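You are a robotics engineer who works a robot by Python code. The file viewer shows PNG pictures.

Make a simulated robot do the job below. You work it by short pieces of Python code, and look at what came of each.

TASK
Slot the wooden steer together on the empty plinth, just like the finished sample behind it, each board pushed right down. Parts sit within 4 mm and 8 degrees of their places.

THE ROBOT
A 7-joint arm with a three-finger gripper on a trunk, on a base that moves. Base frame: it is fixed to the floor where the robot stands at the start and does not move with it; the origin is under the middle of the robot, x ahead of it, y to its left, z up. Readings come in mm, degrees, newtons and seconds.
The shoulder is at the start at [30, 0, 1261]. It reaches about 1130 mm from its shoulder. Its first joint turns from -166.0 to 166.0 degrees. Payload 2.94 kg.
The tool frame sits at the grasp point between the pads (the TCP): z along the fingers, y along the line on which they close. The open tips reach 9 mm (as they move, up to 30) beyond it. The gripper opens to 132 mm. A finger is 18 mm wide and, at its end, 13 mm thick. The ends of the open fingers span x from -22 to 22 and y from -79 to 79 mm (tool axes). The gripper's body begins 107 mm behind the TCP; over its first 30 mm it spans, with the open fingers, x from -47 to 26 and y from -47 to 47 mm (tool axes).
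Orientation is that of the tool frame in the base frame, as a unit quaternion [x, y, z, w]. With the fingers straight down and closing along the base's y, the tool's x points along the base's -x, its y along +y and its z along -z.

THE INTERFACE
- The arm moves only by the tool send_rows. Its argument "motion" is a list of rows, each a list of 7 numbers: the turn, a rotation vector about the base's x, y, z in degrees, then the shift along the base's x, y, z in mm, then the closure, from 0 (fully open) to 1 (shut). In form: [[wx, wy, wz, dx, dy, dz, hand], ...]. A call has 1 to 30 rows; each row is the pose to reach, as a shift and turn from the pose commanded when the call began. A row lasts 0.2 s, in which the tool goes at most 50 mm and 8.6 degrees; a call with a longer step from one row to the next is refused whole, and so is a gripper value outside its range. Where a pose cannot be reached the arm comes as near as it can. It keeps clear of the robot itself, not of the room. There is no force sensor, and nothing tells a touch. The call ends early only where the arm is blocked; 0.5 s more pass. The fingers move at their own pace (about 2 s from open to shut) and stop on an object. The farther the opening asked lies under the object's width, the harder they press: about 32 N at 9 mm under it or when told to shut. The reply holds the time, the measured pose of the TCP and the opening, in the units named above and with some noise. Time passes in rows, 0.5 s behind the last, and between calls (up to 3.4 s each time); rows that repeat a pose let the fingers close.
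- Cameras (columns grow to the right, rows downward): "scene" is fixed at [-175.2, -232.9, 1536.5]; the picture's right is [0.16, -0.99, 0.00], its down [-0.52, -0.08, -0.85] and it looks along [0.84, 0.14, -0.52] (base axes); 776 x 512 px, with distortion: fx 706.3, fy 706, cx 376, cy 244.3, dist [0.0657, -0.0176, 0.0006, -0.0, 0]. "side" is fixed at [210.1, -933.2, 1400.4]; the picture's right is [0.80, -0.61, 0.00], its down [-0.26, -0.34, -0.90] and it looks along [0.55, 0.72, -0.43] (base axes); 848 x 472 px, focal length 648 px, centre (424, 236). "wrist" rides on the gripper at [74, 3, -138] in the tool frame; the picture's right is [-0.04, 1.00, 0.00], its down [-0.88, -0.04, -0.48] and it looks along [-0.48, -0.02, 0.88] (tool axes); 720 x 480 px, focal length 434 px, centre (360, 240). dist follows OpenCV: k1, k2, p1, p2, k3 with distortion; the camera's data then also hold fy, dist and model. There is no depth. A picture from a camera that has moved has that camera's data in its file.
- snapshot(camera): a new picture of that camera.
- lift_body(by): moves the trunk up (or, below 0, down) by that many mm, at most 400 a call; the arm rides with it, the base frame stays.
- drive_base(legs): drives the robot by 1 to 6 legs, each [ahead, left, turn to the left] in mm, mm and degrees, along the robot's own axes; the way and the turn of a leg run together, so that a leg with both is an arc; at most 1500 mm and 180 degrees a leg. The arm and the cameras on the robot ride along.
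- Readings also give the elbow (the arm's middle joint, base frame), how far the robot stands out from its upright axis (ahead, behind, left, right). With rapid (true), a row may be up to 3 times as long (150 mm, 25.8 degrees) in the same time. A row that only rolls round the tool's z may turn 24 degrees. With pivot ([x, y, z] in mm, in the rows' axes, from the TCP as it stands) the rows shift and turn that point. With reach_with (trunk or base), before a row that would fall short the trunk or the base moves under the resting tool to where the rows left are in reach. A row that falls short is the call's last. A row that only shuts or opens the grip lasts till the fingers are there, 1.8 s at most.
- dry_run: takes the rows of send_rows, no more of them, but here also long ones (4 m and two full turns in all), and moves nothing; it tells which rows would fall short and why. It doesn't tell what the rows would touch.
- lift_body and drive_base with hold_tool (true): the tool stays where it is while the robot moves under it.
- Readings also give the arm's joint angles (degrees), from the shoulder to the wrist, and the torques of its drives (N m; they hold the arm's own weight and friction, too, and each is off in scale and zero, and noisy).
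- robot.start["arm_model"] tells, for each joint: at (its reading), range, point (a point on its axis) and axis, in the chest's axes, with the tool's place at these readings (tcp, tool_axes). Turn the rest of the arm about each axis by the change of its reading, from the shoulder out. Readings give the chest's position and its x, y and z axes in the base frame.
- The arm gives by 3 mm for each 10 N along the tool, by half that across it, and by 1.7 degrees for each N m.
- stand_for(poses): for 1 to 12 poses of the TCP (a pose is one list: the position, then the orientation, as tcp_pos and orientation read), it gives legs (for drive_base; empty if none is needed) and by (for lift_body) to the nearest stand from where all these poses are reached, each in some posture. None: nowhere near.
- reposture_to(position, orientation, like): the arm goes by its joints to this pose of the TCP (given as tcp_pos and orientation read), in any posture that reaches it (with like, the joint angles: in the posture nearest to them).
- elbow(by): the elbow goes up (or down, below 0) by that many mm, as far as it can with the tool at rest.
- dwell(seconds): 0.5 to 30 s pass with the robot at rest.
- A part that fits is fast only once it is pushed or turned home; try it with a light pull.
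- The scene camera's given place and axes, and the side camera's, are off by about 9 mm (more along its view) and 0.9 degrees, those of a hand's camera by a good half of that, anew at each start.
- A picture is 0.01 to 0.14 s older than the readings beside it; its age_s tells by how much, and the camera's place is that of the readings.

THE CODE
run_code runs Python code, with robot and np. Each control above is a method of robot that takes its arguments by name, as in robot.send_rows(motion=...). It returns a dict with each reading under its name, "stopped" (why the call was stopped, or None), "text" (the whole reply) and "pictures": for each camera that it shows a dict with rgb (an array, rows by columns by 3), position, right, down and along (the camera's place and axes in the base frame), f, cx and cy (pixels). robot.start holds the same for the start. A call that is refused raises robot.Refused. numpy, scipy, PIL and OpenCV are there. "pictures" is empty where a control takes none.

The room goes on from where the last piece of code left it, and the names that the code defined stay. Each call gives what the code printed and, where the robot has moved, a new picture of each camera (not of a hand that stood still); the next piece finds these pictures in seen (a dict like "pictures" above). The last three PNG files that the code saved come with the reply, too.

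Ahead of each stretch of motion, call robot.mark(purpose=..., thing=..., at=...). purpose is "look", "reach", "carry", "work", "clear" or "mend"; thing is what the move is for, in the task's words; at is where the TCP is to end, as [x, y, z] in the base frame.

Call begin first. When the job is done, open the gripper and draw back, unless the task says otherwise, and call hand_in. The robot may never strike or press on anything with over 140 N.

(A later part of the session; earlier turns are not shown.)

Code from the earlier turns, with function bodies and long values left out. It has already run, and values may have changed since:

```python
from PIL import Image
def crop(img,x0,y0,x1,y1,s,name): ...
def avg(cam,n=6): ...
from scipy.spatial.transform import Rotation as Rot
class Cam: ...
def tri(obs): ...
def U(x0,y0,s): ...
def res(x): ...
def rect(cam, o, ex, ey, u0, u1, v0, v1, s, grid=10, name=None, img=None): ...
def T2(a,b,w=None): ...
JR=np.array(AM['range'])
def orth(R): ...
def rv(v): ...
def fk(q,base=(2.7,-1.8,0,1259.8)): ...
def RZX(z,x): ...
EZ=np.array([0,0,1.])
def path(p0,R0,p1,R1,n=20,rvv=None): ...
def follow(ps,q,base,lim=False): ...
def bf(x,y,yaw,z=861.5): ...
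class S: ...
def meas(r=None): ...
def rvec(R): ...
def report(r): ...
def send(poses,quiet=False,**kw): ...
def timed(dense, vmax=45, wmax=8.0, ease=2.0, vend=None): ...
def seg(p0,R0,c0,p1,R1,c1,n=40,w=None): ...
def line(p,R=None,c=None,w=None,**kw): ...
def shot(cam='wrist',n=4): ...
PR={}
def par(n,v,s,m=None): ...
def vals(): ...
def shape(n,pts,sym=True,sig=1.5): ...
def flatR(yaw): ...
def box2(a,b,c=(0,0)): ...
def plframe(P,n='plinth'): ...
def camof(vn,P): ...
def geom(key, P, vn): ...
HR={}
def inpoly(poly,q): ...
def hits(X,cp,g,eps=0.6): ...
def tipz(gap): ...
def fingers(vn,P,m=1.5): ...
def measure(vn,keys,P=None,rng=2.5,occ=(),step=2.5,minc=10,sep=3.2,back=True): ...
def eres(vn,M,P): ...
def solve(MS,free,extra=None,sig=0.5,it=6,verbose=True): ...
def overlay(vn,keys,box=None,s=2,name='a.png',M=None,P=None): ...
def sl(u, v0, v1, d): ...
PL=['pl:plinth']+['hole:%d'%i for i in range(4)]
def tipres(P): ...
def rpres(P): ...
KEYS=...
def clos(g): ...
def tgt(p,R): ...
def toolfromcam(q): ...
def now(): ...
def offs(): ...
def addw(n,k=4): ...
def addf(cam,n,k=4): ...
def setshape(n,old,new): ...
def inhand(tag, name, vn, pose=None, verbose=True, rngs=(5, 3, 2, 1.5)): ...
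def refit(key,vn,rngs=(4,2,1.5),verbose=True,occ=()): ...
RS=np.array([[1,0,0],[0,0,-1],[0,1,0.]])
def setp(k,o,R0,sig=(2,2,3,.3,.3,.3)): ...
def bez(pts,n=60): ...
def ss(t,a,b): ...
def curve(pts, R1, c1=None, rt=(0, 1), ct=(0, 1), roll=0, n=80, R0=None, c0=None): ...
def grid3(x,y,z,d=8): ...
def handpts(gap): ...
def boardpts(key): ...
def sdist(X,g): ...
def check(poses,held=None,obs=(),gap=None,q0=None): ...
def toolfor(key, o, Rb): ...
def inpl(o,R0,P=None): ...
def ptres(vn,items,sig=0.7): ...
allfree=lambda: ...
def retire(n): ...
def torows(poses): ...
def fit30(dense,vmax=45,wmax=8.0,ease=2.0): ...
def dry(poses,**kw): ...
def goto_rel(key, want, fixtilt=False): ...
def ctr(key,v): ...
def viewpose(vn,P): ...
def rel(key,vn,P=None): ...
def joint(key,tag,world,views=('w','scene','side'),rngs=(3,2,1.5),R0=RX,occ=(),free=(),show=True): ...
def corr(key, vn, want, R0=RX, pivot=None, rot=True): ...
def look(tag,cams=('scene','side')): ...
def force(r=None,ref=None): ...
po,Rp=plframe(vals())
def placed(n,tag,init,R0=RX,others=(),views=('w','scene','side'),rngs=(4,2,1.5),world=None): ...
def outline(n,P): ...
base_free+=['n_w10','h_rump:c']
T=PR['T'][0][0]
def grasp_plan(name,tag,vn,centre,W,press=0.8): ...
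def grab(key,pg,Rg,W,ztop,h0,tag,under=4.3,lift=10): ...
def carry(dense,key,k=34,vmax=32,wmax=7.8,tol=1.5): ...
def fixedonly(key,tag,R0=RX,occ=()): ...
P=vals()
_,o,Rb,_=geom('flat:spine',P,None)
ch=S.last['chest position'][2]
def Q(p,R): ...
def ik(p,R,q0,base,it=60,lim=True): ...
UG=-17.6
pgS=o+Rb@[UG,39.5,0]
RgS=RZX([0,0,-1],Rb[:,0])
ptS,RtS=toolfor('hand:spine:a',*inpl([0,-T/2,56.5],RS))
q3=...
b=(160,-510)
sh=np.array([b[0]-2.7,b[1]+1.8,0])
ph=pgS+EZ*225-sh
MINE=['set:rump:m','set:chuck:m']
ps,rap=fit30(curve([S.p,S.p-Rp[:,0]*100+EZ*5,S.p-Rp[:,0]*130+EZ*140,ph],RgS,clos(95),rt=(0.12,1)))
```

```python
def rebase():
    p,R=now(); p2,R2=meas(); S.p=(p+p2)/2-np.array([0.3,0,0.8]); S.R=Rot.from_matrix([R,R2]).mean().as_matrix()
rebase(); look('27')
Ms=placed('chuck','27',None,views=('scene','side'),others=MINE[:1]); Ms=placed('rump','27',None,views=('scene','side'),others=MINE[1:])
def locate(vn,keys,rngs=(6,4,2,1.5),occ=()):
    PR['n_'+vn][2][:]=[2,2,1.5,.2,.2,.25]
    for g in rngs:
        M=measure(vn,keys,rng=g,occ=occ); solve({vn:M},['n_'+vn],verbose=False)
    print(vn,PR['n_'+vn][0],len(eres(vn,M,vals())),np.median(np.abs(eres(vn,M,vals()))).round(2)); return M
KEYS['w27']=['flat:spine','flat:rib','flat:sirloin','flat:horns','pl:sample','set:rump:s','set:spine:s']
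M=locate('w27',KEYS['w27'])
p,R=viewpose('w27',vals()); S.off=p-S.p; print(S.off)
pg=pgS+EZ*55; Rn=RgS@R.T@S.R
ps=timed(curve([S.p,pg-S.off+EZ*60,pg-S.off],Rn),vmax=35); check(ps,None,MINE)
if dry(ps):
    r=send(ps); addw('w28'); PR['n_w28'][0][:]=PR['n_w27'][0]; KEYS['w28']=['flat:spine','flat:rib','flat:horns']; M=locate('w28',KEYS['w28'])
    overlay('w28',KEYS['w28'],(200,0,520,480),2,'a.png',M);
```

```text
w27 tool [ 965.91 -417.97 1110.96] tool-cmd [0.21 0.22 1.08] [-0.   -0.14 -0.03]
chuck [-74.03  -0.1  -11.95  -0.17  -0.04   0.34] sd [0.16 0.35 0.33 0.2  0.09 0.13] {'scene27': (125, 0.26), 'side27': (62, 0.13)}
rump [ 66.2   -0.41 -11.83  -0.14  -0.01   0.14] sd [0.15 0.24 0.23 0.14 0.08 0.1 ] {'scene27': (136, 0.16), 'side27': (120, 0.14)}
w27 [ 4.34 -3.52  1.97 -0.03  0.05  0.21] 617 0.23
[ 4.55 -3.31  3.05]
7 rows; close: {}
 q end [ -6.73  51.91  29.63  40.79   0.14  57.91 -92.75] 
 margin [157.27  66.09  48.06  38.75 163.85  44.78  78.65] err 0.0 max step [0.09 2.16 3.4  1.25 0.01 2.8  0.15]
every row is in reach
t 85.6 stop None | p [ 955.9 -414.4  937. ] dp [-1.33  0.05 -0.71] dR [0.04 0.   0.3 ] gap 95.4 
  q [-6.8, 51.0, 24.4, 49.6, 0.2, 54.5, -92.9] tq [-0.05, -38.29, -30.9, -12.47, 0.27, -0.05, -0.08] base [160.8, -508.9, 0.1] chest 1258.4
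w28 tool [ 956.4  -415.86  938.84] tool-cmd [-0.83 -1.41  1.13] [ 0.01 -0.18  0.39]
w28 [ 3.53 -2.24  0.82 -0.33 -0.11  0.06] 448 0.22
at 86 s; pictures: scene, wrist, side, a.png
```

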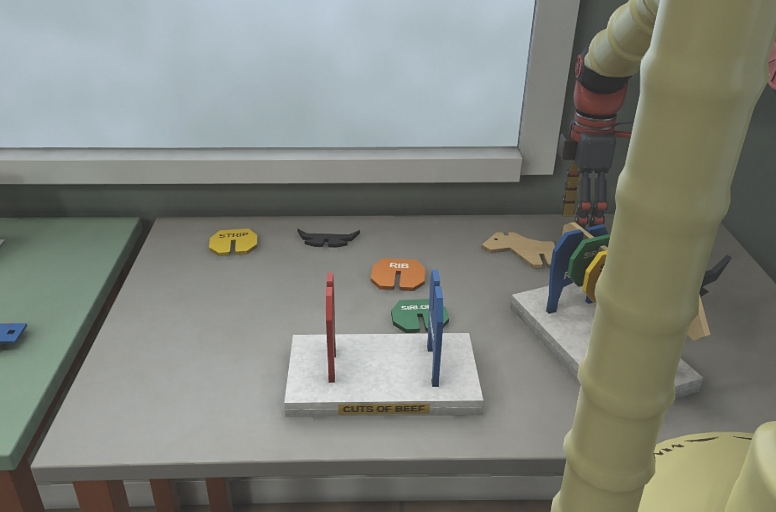

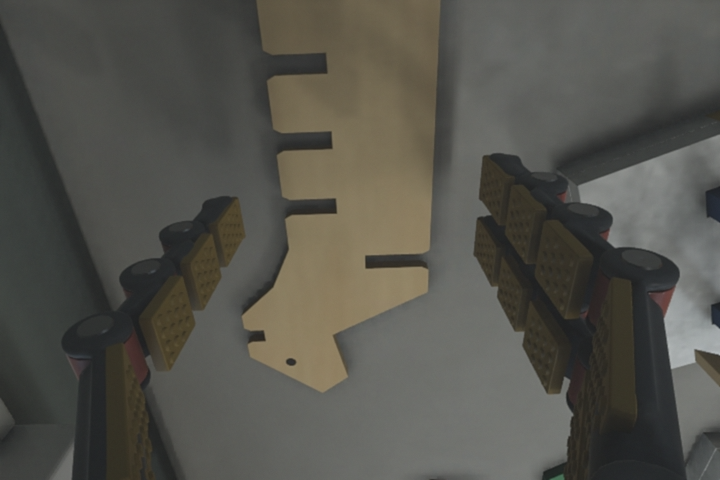

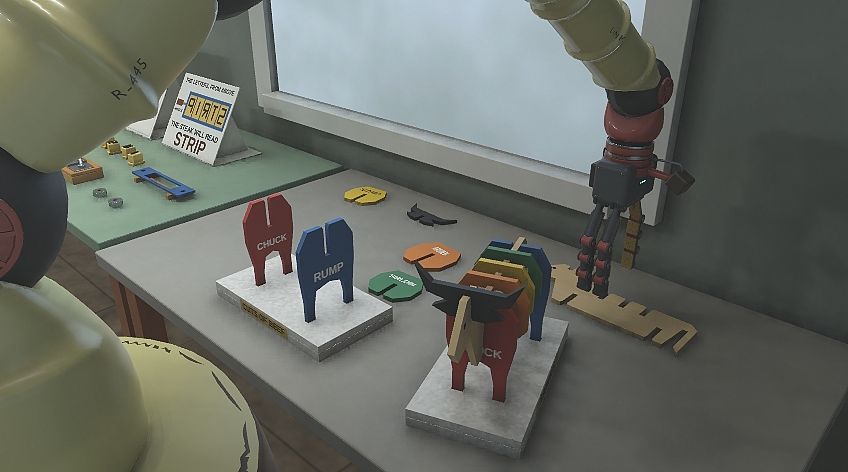

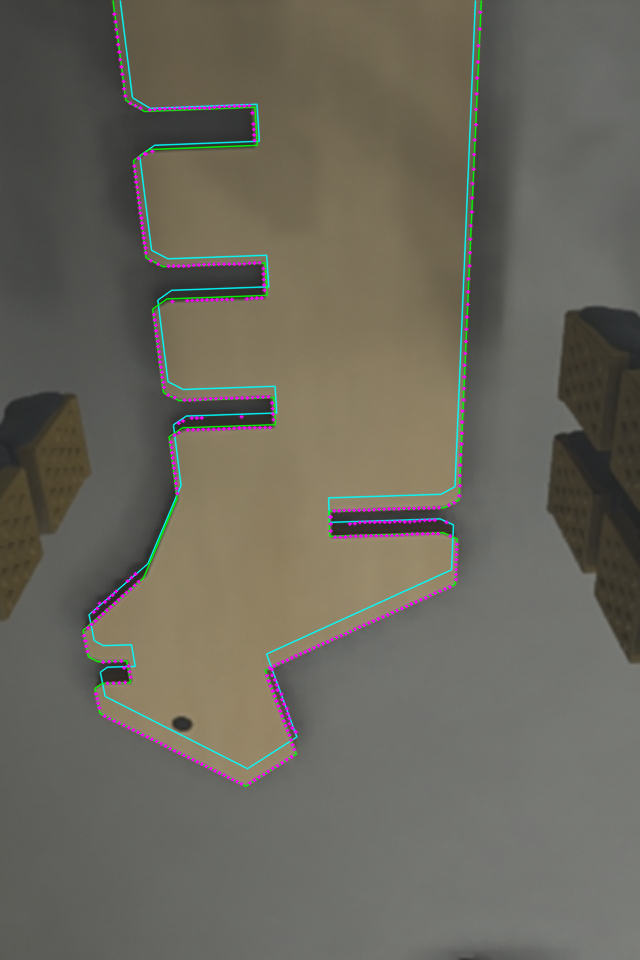

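```python
for k in ['w27','w28']: PR['n_'+k][1][:]=[4,-3,0,0,0,0]; PR['n_'+k][2][:]=[1.2,1.2,1,.15,.15,.25]
base_free+=['n_w27','n_w28']
for g in [2,1.5]:
    MS={vn:measure(vn,k,rng=g if vn in('w27','w28') else 1.5) for vn,k in KEYS.items()}
    sd=solve(MS,allfree(),[tipres],verbose=g==1.5)
for f in ['d_scene','d_side','d_wrist','zt','T','plinth','n_w27','n_w28','p_spine','p_rib','p_horns']: print(f,PR[f][0],end='; ')
print(); print(np.round(outline('spine',vals()),1).tolist()); T=PR['T'][0][0]
W=outline('spine',vals())[19,1]
key,pg,Rg,ztop=grasp_plan('spine','a','w28',(UG,W/2),W,press=1.0); print(W,pg,ztop,HR['spine:a'])
check(line(pg,Rg),None,MINE)
h0=HR['spine:a']@[-UG,-W/2,0]
grab(key,pg,Rg,W,ztop,h0,'29',under=6)
```

```text
{'scene1': (1317, 0.12), 'side1': (1324, 0.1), 'w0': (610, 0.27), 'w1': (395, 0.18), 'w2': (524, 0.16), 'w4': (1314, 0.13), 'w19': (504, 0.11), 'w10': (892, 0.18), 'scene10': (81, 0.19), 'side10': (114, 0.17), 'w27': (613, 0.13), 'w28': (452, 0.07)}
d_scene [  1.54 -14.37   2.32   0.06   0.6    0.05]; d_side [ 7.37 -0.18  0.87 -0.01 -0.39 -0.34]; d_wrist [-0.76 -0.08 -0.98  0.29  0.24 -0.07]; zt [858.78]; T [7.86]; plinth [ 584.3  -130.13    9.91]; n_w27 [ 4.   -3.72  1.48  0.02  0.03  0.13]; n_w28 [ 3.32 -2.38  0.16 -0.07 -0.03 -0.  ]; p_spine [ 925.66 -441.74    9.74]; p_rib [ 852.15 -119.31    3.21]; p_horns [938.75  27.22   5.94]; 
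[[-92.7, 0.0], [-76.9, 0.0], [-75.0, 4.1], [-75.0, 36.2], [-66.3, 36.2], [-66.3, 4.1], [-64.3, 0.0], [64.1, 0.0], [66.3, 4.1], [66.3, 36.2], [74.4, 36.2], [74.4, 4.1], [77.4, 0.0], [90.5, 0.0], [96.4, 56.4], [104.3, 56.4], [104.7, 4.2], [114.7, -6.3], [114.7, 66.3], [101.1, 78.5], [41.4, 78.5], [39.5, 74.4], [39.5, 50.3], [31.0, 50.3], [31.0, 74.4], [28.5, 78.5], [6.2, 78.5], [4.2, 74.4], [4.2, 50.3], [-4.5, 50.3], [-4.5, 74.4], [-6.4, 78.5], [-29.0, 78.5], [-31.0, 74.4], [-31.0, 50.3], [-39.7, 50.3], [-39.7, 74.4], [-41.7, 78.5], [-60.3, 78.5], [-86.6, 91.6], [-105.7, 112.5], [-115.6, 112.5], [-117.6, 110.0], [-117.6, 100.7], [-126.2, 100.7], [-126.2, 110.0], [-128.4, 112.5], [-138.8, 112.5], [-173.0, 68.3], [-159.0, 50.4], [-122.9, 58.4]]
hand:spine:a w28 [17.24 37.75 72.3  -0.13 -0.06  0.16] sd [0.04 0.03 0.11 0.07 0.05 0.02] n 452 res 0.07
centre in tool [-0.25 -1.53 72.38] (by the table plane [-0.25 -1.53 72.37] )
78.4500333215455 [ 958.7  -413.95  884.03] 19.69698581116777 [[ 1.  0.  0.]
 [ 0. -1. -0.]
 [ 0.  0. -1.]]
3 rows; close: {('hand', 'table'): (1.6, 2)}
 q end [ -6.75  57.81  27.42  40.29   0.14  54.72 -92.59] 
 margin [157.25  60.19  51.59  38.29 163.86  58.79  79.27] err 0.0 max step [0.02 2.32 1.3  2.54 0.   1.09 0.1 ]
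t 88.5 stop None | p [ 959.  -413.1  886.3] dp [0.3  0.85 2.27] dR [-0.03 -0.08  0.3 ] gap 78.2 
  q [-6.9, 56.4, 24.3, 46.7, 0.1, 52.3, -92.5] tq [-0.11, -35.69, -29.12, -11.77, 0.13, -0.48, 0.02] base [160.7, -508.9, 0.1] chest 1258.1
t 89.6 stop None | p [ 958.5 -414.7  894. ] dp [-0.2  -0.75 -0.03] dR [-0.19 -0.1   0.3 ] gap 77.6 
  q [-6.9, 55.3, 24.4, 47.5, 0.0, 52.5, -92.5] tq [-0.55, -38.61, -31.61, -12.58, 0.38, 0.07, -0.06] base [160.8, -508.9, 0.1] chest 1259.0
w29 tool [ 957.5  -414.45  895.38] tool-cmd [-1.2  -0.5   1.35] [-0.12 -0.1   0.32]
hand:spine:a w29 [18.37 39.13 20.42 -0.07 -0.1  -0.09] sd [0.03 0.02 0.07 0.05 0.03 0.02] n 575 res 0.1
at 90 s; pictures: scene, wrist, side
```

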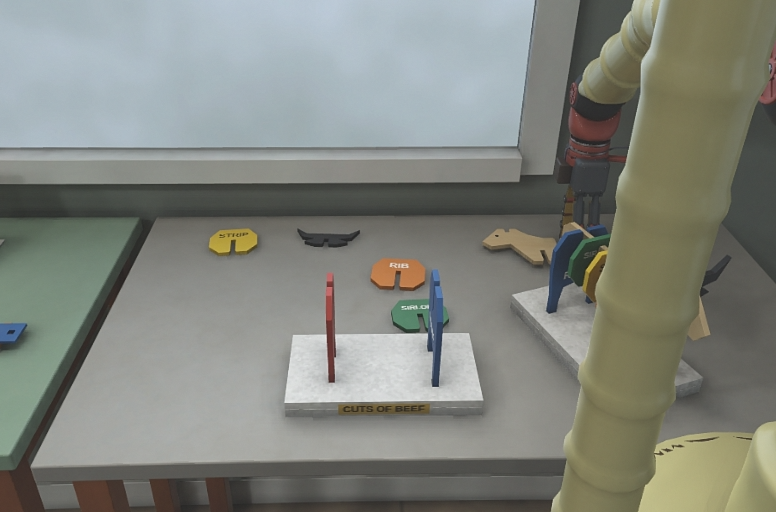

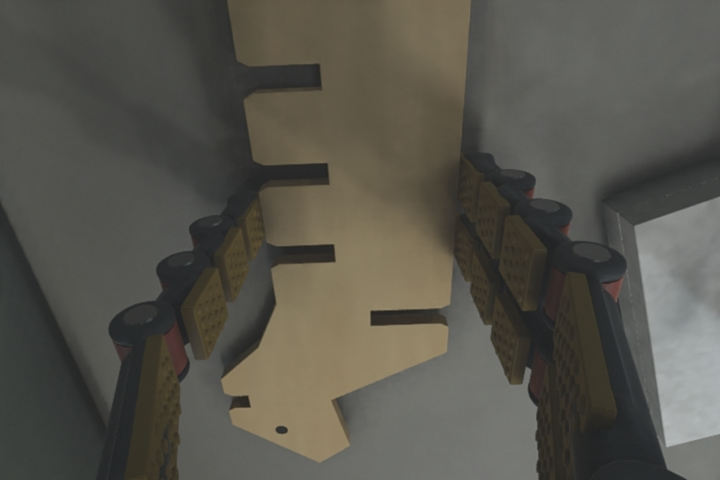

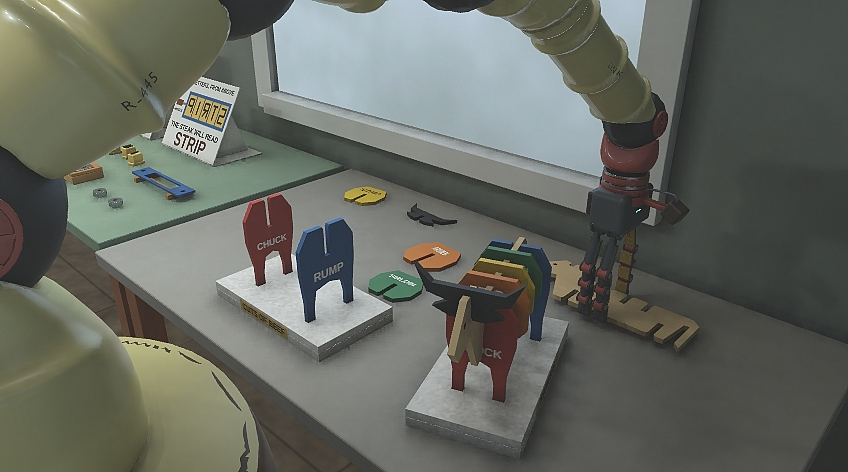

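```python
S.off=np.array([2.5,-2.5,1.0])
pt,Rt=toolfor(key,*inpl([0,-0.2-T/2,139.2+14],RS)); pt=pt-S.off; print(pt)
dense=curve([S.p,S.p+[0,0,260],S.p+[0,260,230],pt+[240,60,130],pt+[0,0,110],pt],Rt,rt=(0.28,0.93))
ps=timed(dense,vmax=36,wmax=5.5,ease=3)
qs=check(ps,key,MINE+['flat:rib','flat:sirloin'],W); print(qs[::3].round().tolist()); dry(ps)
print([np.round(p).tolist() for p,R,c in ps[::3]])
```

```text
[ 554.44 -113.8  1076.11]
30 rows; close: {('hand', 'table'): (14.1, 0), ('held', 'table'): (12.5, 0), ('hand', 'set:chuck:m'): (20.8, 29), ('held', 'set:rump:m'): (13.4, 29), ('held', 'set:chuck:m'): (13.4, 29)}
 q end [ -73.66   17.14   59.51   99.61 -116.     88.27   86.81] 
 margin [90.34 60.93 23.11 38.97 43.61 26.73 79.42] err 0.0 max step [ 4.    6.81  6.53  5.52 16.34  9.37 17.54]
[[-7.0, 57.0, 25.0, 43.0, 0.0, 55.0, -93.0], [-8.0, 50.0, 28.0, 42.0, 0.0, 61.0, -92.0], [-12.0, 44.0, 27.0, 41.0, 0.0, 67.0, -87.0], [-19.0, 38.0, 29.0, 43.0, -0.0, 69.0, -80.0], [-27.0, 19.0, 40.0, 58.0, -6.0, 49.0, -69.0], [-35.0, 4.0, 48.0, 72.0, -27.0, 29.0, -44.0], [-43.0, -11.0, 65.0, 76.0, -73.0, 25.0, 6.0], [-53.0, -16.0, 72.0, 84.0, -109.0, 40.0, 47.0], [-63.0, -6.0, 67.0, 95.0, -120.0, 66.0, 69.0], [-73.0, 10.0, 64.0, 98.0, -116.0, 86.0, 83.0]]
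every row is in reach
[[959.0, -414.0, 900.0], [958.0, -400.0, 980.0], [948.0, -341.0, 1065.0], [914.0, -257.0, 1119.0], [859.0, -186.0, 1148.0], [806.0, -147.0, 1160.0], [753.0, -124.0, 1165.0], [696.0, -110.0, 1164.0], [630.0, -106.0, 1152.0], [559.0, -113.0, 1099.0]]
at 90 s; pictures: scene, wrist, side
```

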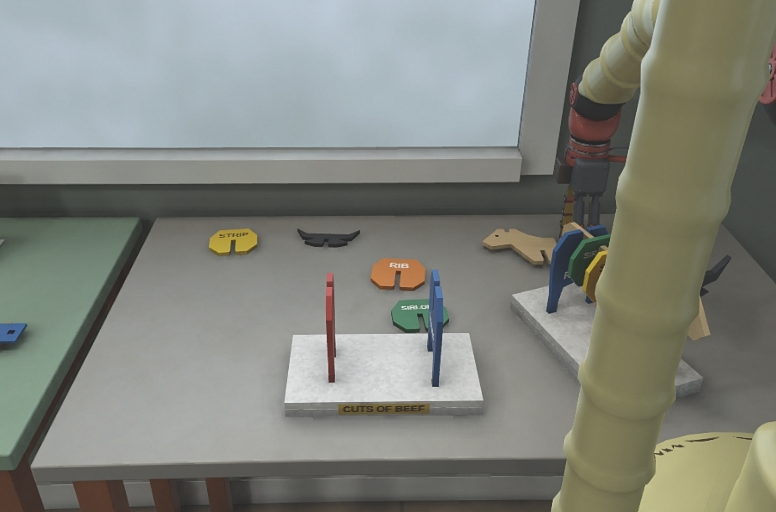

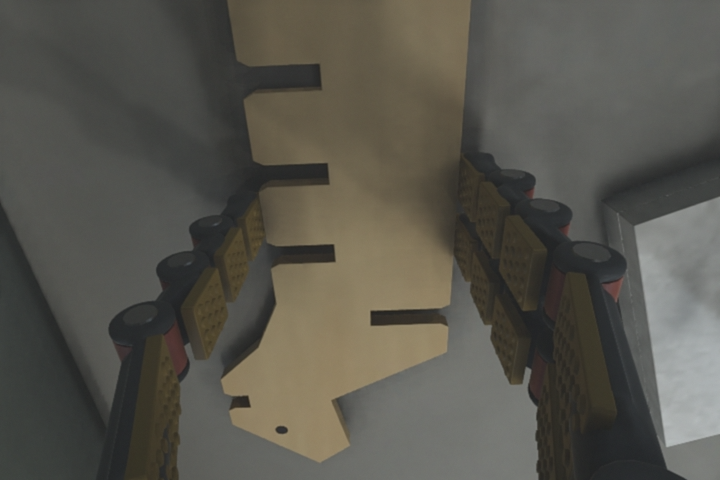

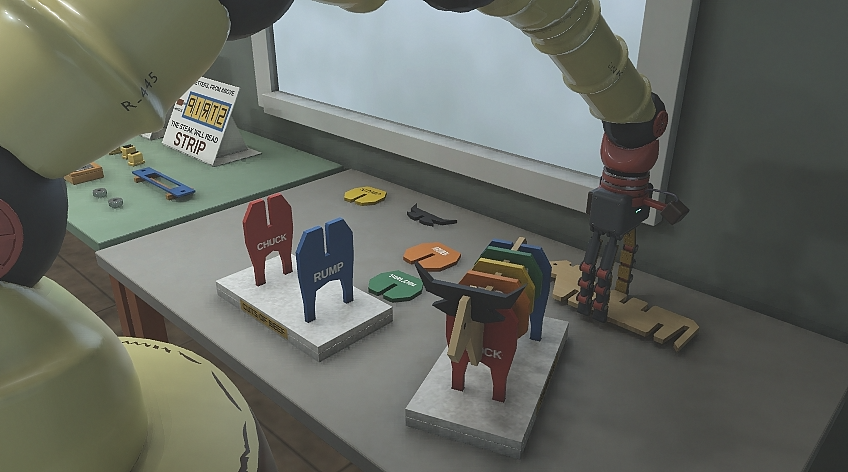

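```python
robot.mark(purpose='carry',thing='spine board',at=[float(pt[0]),float(pt[1]),981.])
r=send(ps); look('30'); PR['n_w30'][0][:]=PR['n_w30'][1][:]=[2,-2,0,0,0,0]
WORLD=PL+MINE
Ms=joint(key,'30',WORLD,rngs=(8,5,3,2,1.5),R0=RS)
a=overlay('w30',[key]+WORLD,None,2,'a.png',Ms['w30'])
a=overlay('scene30',[key]+WORLD,(230,190,500,420),3,None); b=overlay('side30',[key]+WORLD,(180,110,410,340),3,None)
Image.fromarray(np.hstack([a,b])).save('b.png')
```

```text
t 96.4 stop None | p [ 554.8 -114.  1077.8] dp [ 0.36 -0.2   1.69] dR [-0.17  0.1   0.11] gap 77.6 
  q [-73.9, -3.1, 86.6, 81.9, -115.0, 83.6, 76.9] tq [-0.57, -18.71, -24.39, -7.0, -0.21, 1.87, -0.09] base [160.8, -508.9, 0.1] chest 1261.3
w30 tool [ 556.73 -113.55 1079.15] tool-cmd [2.28 0.25 3.04] [-0.04  0.08  0.11]
('w', 'scene', 'side') o [ -0.62  -2.6  151.4 ] rot [0.04 0.5  1.65] h [18.52 39.13 21.11 -0.11 -0.26 -0.03] n [ 0.55 -2.77 -3.74  0.49 -0.08  1.37] {'w30': (638, 0.38), 'scene30': (87, 0.28), 'side30': (153, 0.56)}
at 96 s; pictures: scene, wrist, side, a.png, b.png
```

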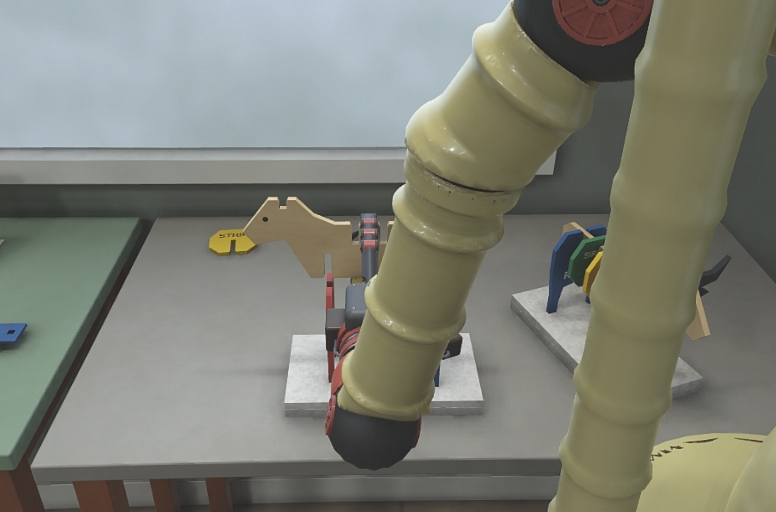

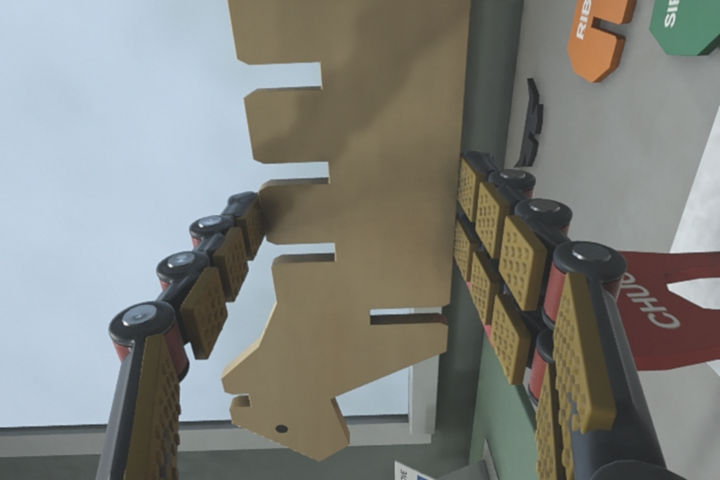

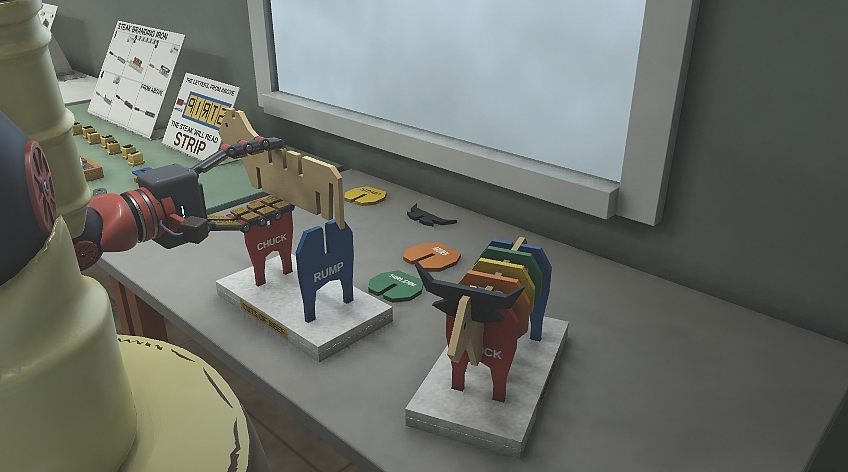

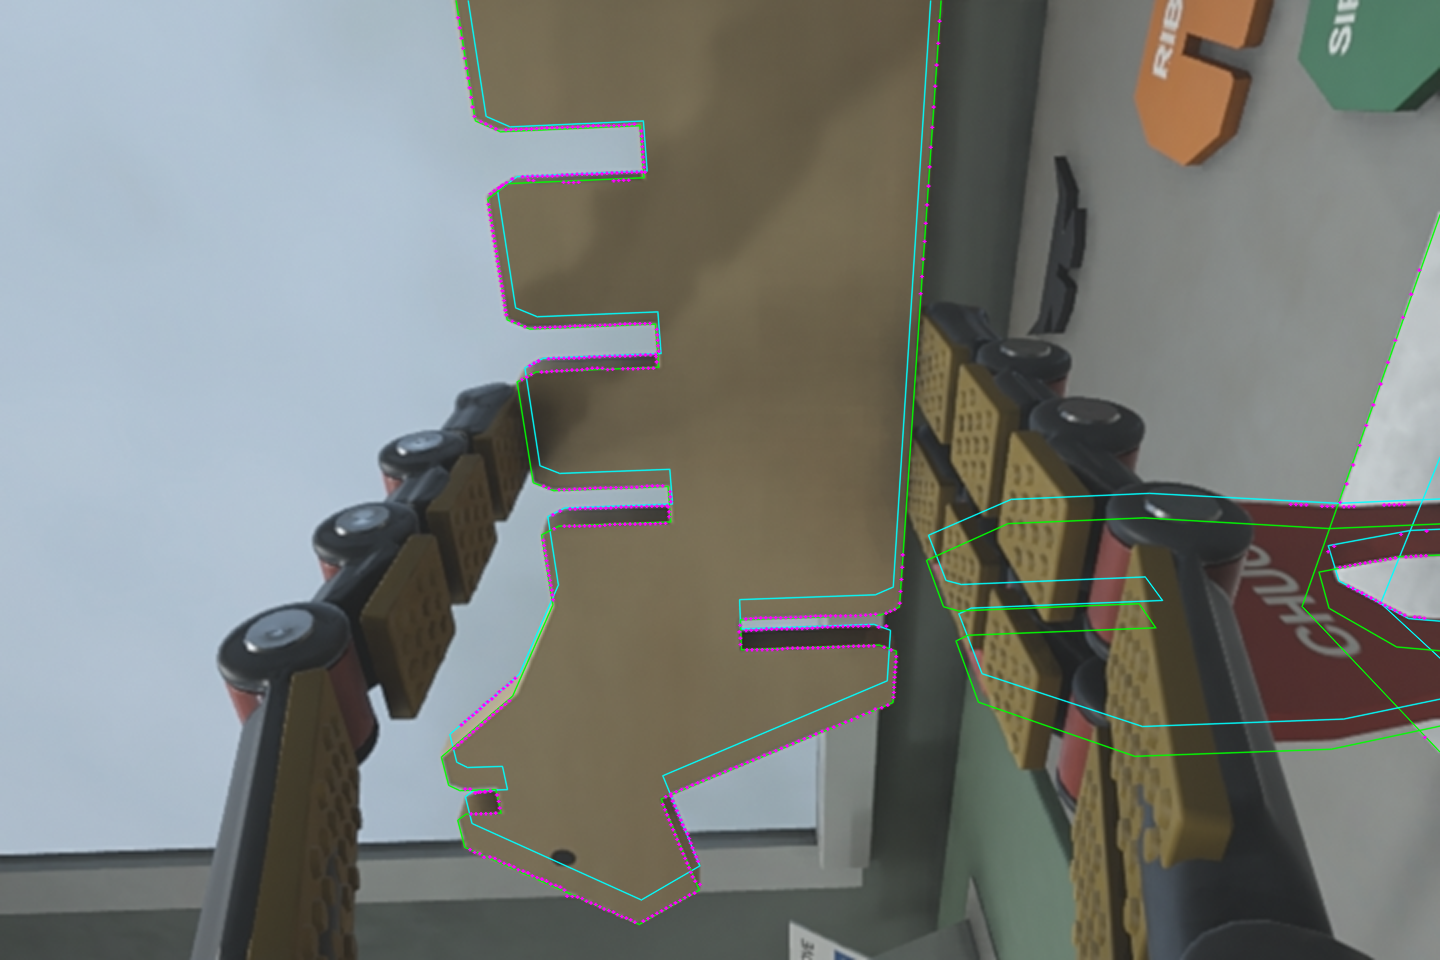

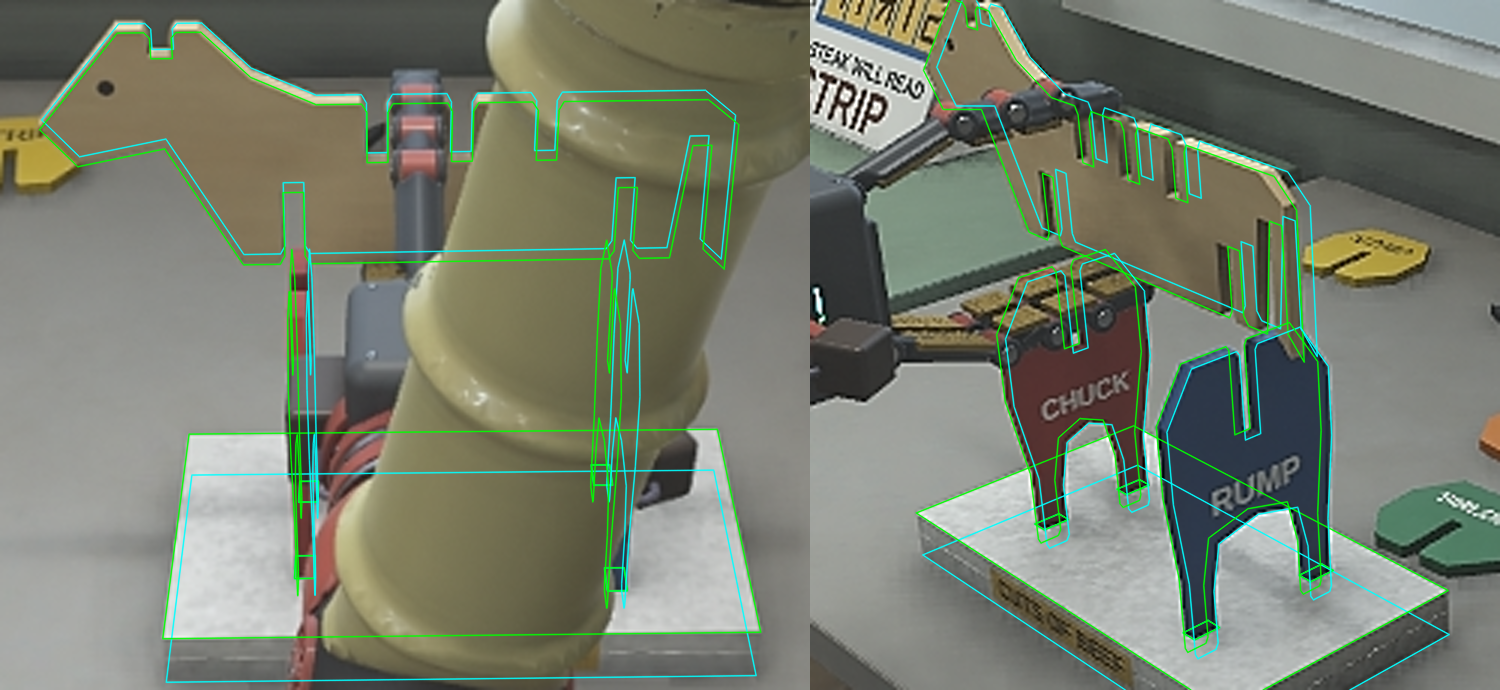

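```python
PR['n_w30'][0][:]=[1.5,-2.5,-2,0,0,0]; PR['h_spine:a'][0][:]=[18.37,39.13,20.42,-.07,-.1,-.09]
WORLD=['flat:rib','flat:sirloin','flat:horns','pl:plinth']
M=locate('w30',WORLD,rngs=(4,3,2),occ=[key]+MINE)
WORLD+=MINE
def armmask(Ms,vn,poly):
    for k,m in list(Ms[vn].items()): Ms[vn][k]=m[~inpoly(np.array(poly,float),m[:,3:5])]
MASK={'scene30':[(325,470),(335,370),(365,280),(390,195),(410,120),(600,100),(440,400),(420,470)]}
_measure=measure
def measure(vn,keys,*a,**k):
    M=_measure(vn,keys,*a,**k)
    if vn in MASK:
        M={kk:m[~inpoly(np.array(MASK[vn],float),m[:,3:5])] for kk,m in M.items()}; M={kk:m for kk,m in M.items() if len(m)}
    return M
Ms=joint(key,'30',WORLD,('w',),rngs=(2,1.5),R0=RS)
Ms=joint(key,'30',WORLD,rngs=(2,1.5,1.5),R0=RS)
a=overlay('w30',[key]+WORLD,(500,0,720,400),2,None)
b=overlay('side30',[key],(210,100,370,250),5,None,Ms['side30'])
Image.fromarray(np.hstack([a[:750],b])).save('b.png')
```

```text
w30 [-2.25 -3.39 -0.99  0.1   0.04  0.03] 253 0.19
('w',) o [  0.27  -6.15 154.01] rot [-0.09  0.14  0.27] h [18.49 39.14 21.03 -0.09 -0.19 -0.02] n [-2.34 -3.45 -1.18  0.09  0.    0.07] {'w30': (901, 0.3)}
('w', 'scene', 'side') o [ -0.53  -6.36 153.33] rot [ 0.06 -0.03  0.05] h [18.56 39.19 20.75 -0.05 -0.07  0.01] n [-2.5  -2.43 -1.91 -0.08 -0.13 -0.03] {'w30': (898, 0.34), 'scene30': (63, 0.11), 'side30': (195, 0.17)}
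at 96 s; pictures: b.png
```

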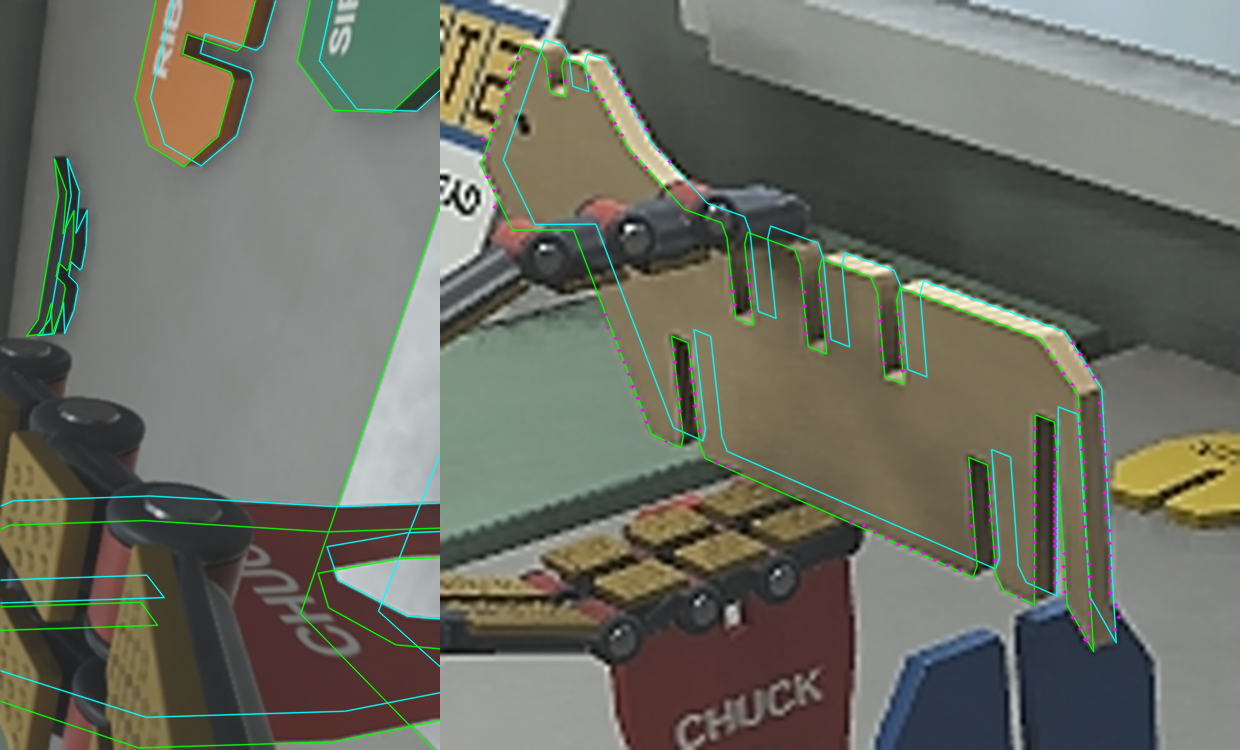

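```python
pn,Rn=corr(key,'w30',[0.15,-3.95,111],R0=RS,rot=False)
ps=timed(curve([S.p,[pn[0],pn[1],S.p[2]-2],[pn[0],pn[1],S.p[2]-12],pn],Rn),vmax=8); 
if dry(line(pn-EZ*60)):
    r=send(ps); look('31'); PR['n_w31'][0][:]=PR['n_w31'][1][:]=PR['n_w30'][0]*[1,1,1,0,0,0]
    MASK['scene31']=[(325,500),(335,390),(365,300),(390,195),(410,120),(600,100),(440,420),(420,500)]
    Ms=joint(key,'31',WORLD,rngs=(3,2,1.5,1.5),R0=RS)
    a=overlay('w31',[key]+WORLD,(340,150,720,420),2,None); b=overlay('side31',[key]+MINE,(210,130,370,265),4,None)
    Image.fromarray(np.hstack([a,b])).save('b.png')
```

```text
every row is in reach
t 98.5 stop None | p [ 556.6 -112.8 1035.1] dp [-0.34  1.26  1.32] dR [-0.11  0.17  0.17] gap 77.6 
  q [-73.7, 6.3, 85.1, 78.5, -115.6, 85.5, 81.1] tq [-0.5, -20.58, -21.71, -6.27, -0.06, 1.96, -0.12] base [160.8, -508.9, 0.1] chest 1261.3
w31 tool [ 556.74 -112.79 1035.86] tool-cmd [-0.19  1.26  2.08] [-0.09  0.13  0.04]
('w', 'scene', 'side') o [ -0.23  -4.78 110.62] rot [ 0.22  0.06 -0.  ] h [18.72 39.29 20.7   0.2   0.01  0.02] n [-0.82 -3.1  -1.17  0.03 -0.09  0.06] {'w31': (853, 0.28), 'scene31': (75, 0.14), 'side31': (175, 0.17)}
at 98 s; pictures: scene, wrist, side, b.png
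```

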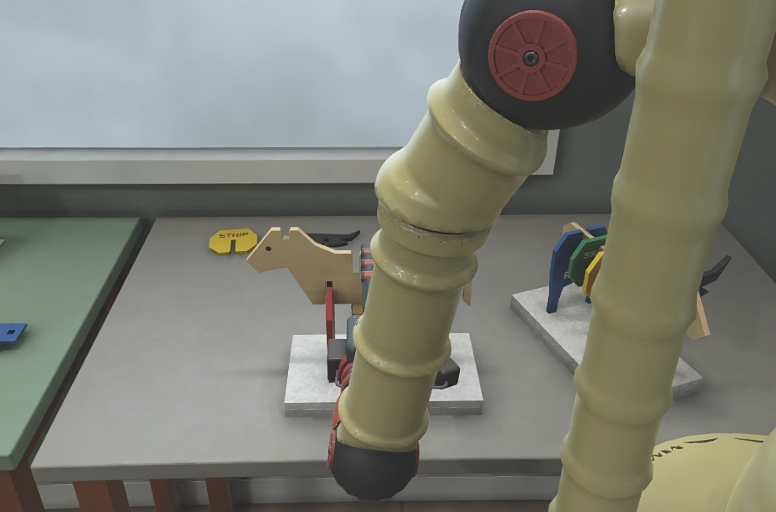

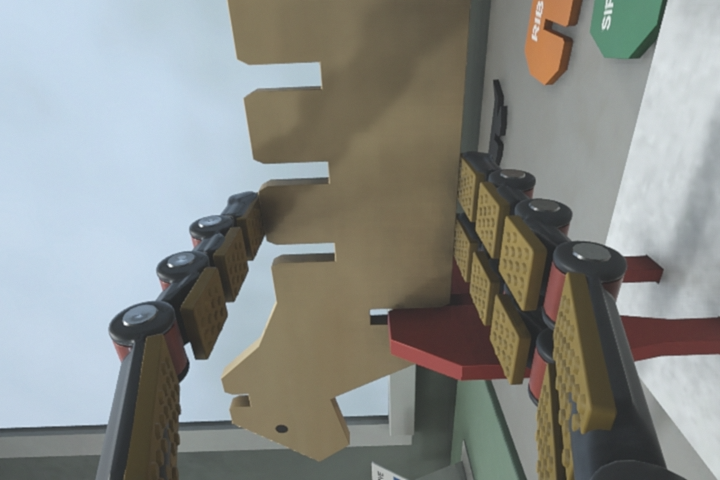

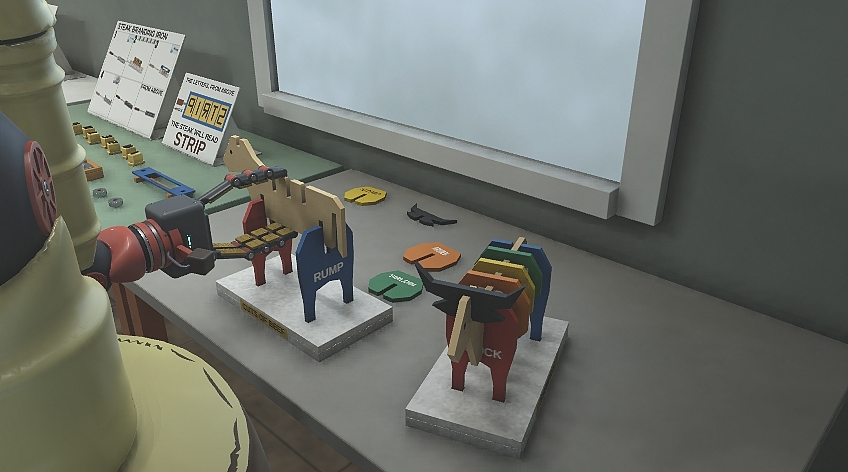

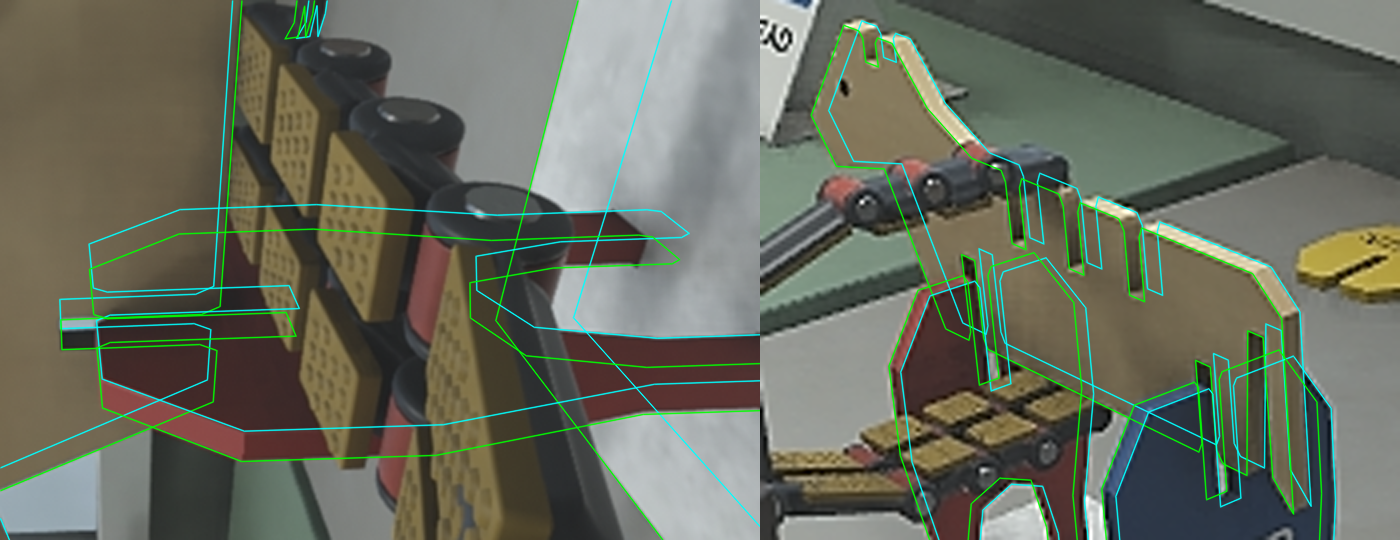

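```python
ref=S.last
pn,Rn=corr(key,'w31',[0.15,-3.95,96],R0=RS,rot=False)
r=send(timed(curve([S.p,[pn[0],pn[1],S.p[2]-1],[pn[0],pn[1],S.p[2]-5],pn],Rn),vmax=4,ease=1)); F=force(ref=ref); print(F)
if F[2]<4:
    r=send(line(S.p-EZ*13,vmax=4,ease=1)); F=force(ref=ref); print(F)
if F[2]<4:
    r=send(line(S.p-EZ*24,vmax=6,ease=1)); F=force(ref=ref); print(F)
look('32'); PR['n_w32'][0][:]=PR['n_w32'][1][:]=PR['n_w31'][0]*[1,1,1,0,0,0]
MASK['scene32']=[(320,512),(335,400),(355,320),(370,195),(410,120),(600,100),(445,420),(420,512)]
Ms=joint(key,'32',WORLD,rngs=(3,2,1.5,1.5),R0=RS)
```

```text
t 99.8 stop None | p [ 557.1 -113.5 1019.9] dp [-0.72  0.79  0.74] dR [-0.17  0.1   0.11] gap 77.6 
  q [-73.6, 8.6, 85.7, 76.6, -115.8, 86.0, 82.0] tq [-0.41, -19.91, -23.08, -5.87, 0.04, 1.94, -0.1] base [160.8, -508.9, 0.1] chest 1261.3
[-0.35  0.19  0.06]
t 101.3 stop None | p [ 557.4 -113.9 1008.1] dp [-0.42  0.39  1.94] dR [-0.11  0.17  0.17] gap 77.6 
  q [-73.6, 11.1, 86.0, 74.5, -115.8, 86.3, 82.7] tq [-1.24, -20.27, -21.88, -5.45, 0.16, 1.91, -0.05] base [160.8, -508.9, 0.1] chest 1261.3
[2.21 0.96 0.11]
t 102.6 stop None | p [ 556.1 -113.7  984.5] dp [-1.72  0.59  2.34] dR [-0.11  0.17  0.17] gap 77.6 
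  q [-73.7, 15.1, 86.7, 71.3, -115.8, 87.0, 84.0] tq [-0.71, -21.62, -21.16, -4.74, 0.09, 1.97, -0.01] base [160.8, -508.9, 0.1] chest 1261.5
[ 2.3   1.21 -0.15]
w32 tool [ 556.84 -114.76  986.08] tool-cmd [-0.98 -0.47  3.93] [-0.04  0.02 -0.08]
('w', 'scene', 'side') o [ 1.33 -4.8  58.73] rot [ 0.23  0.05 -0.08] h [18.81 39.39 20.28  0.17  0.13  0.02] n [-0.31 -2.53 -3.2  -0.02 -0.02  0.23] {'w32': (799, 0.29), 'scene32': (83, 0.14), 'side32': (167, 0.28)}
at 103 s; pictures: scene, wrist, side
```

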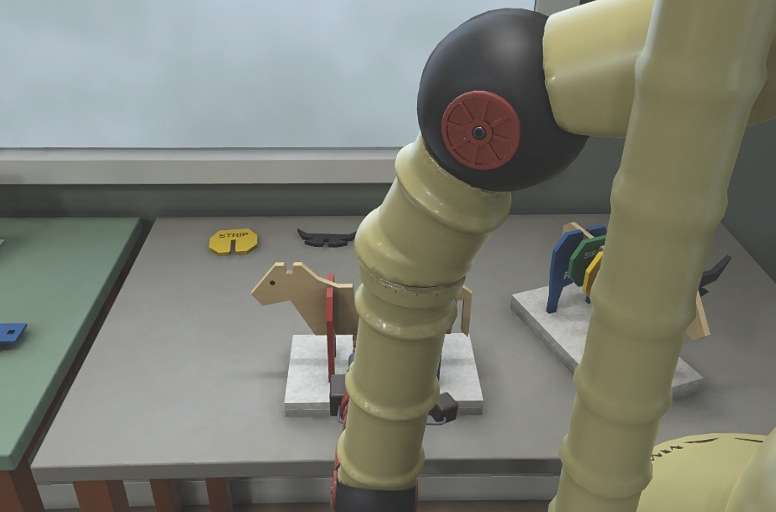

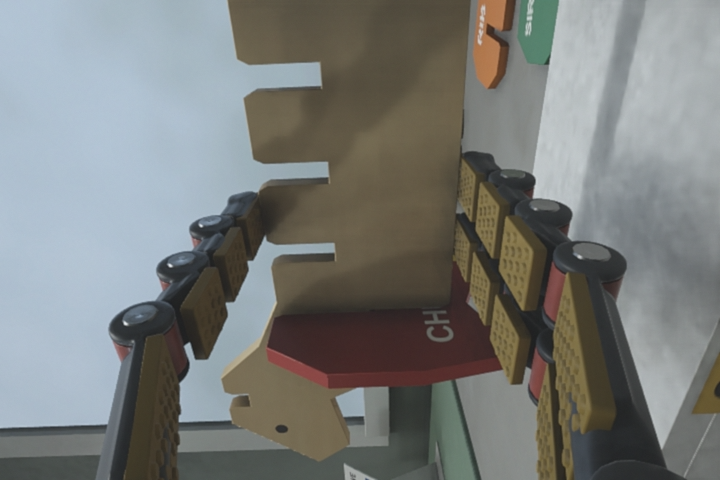

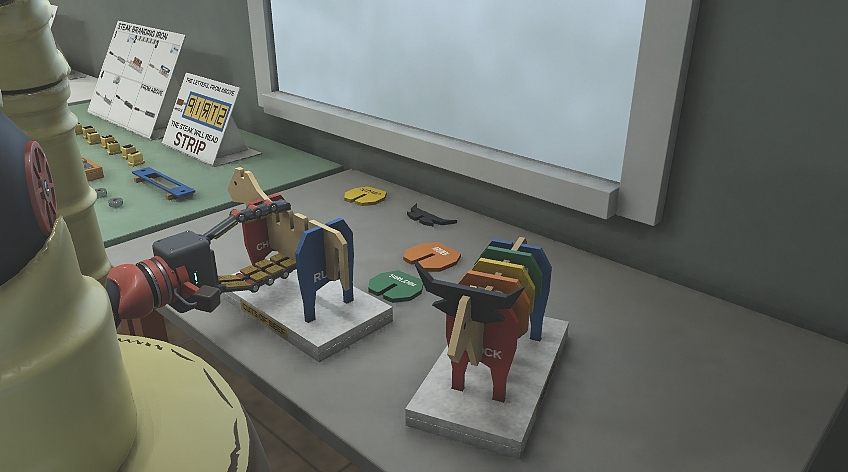

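```python
po,Rp=plframe(vals())
robot.mark(purpose='work',thing='spine board',at=[float(x) for x in S.p])
r=send(line(S.p-EZ*7-Rp[:,0]*1.1+Rp[:,1]*0.5,vmax=2,ease=1)); print(force(ref=ref))
look('33'); PR['n_w33'][0][:]=PR['n_w33'][1][:]=PR['n_w31'][0]*[1,1,1,0,0,0]; MASK['scene33']=MASK['scene32']
Ms=joint(key,'33',WORLD,rngs=(3,2,1.5,1.5),R0=RS)
```

```text
t 103.8 stop None | p [ 558.2 -111.9  979.9] dp [0.07 1.22 4.74] dR [-0.11 -0.58 -0.12] gap 77.6 
  q [-73.5, 16.8, 86.5, 69.8, -116.0, 87.6, 83.9] tq [-1.43, -14.56, -15.13, -3.15, 0.0, -1.34, -0.01] base [160.8, -508.9, 0.1] chest 1262.4
[ 3.35 -0.1  12.5 ]
w33 tool [ 557.55 -111.94  980.66] tool-cmd [-0.58  1.18  5.5 ] [ 0.03 -0.56  0.07]
('w', 'scene', 'side') o [-0.34 -2.84 55.62] rot [ 0.96  0.11 -0.18] h [18.87 39.4  19.98  0.22  0.26  0.03] n [ 0.44 -3.37 -1.11  0.06 -0.11  0.11] {'w33': (793, 0.32), 'scene33': (81, 0.28), 'side33': (164, 0.5)}
at 104 s; pictures: scene, wrist, side
```

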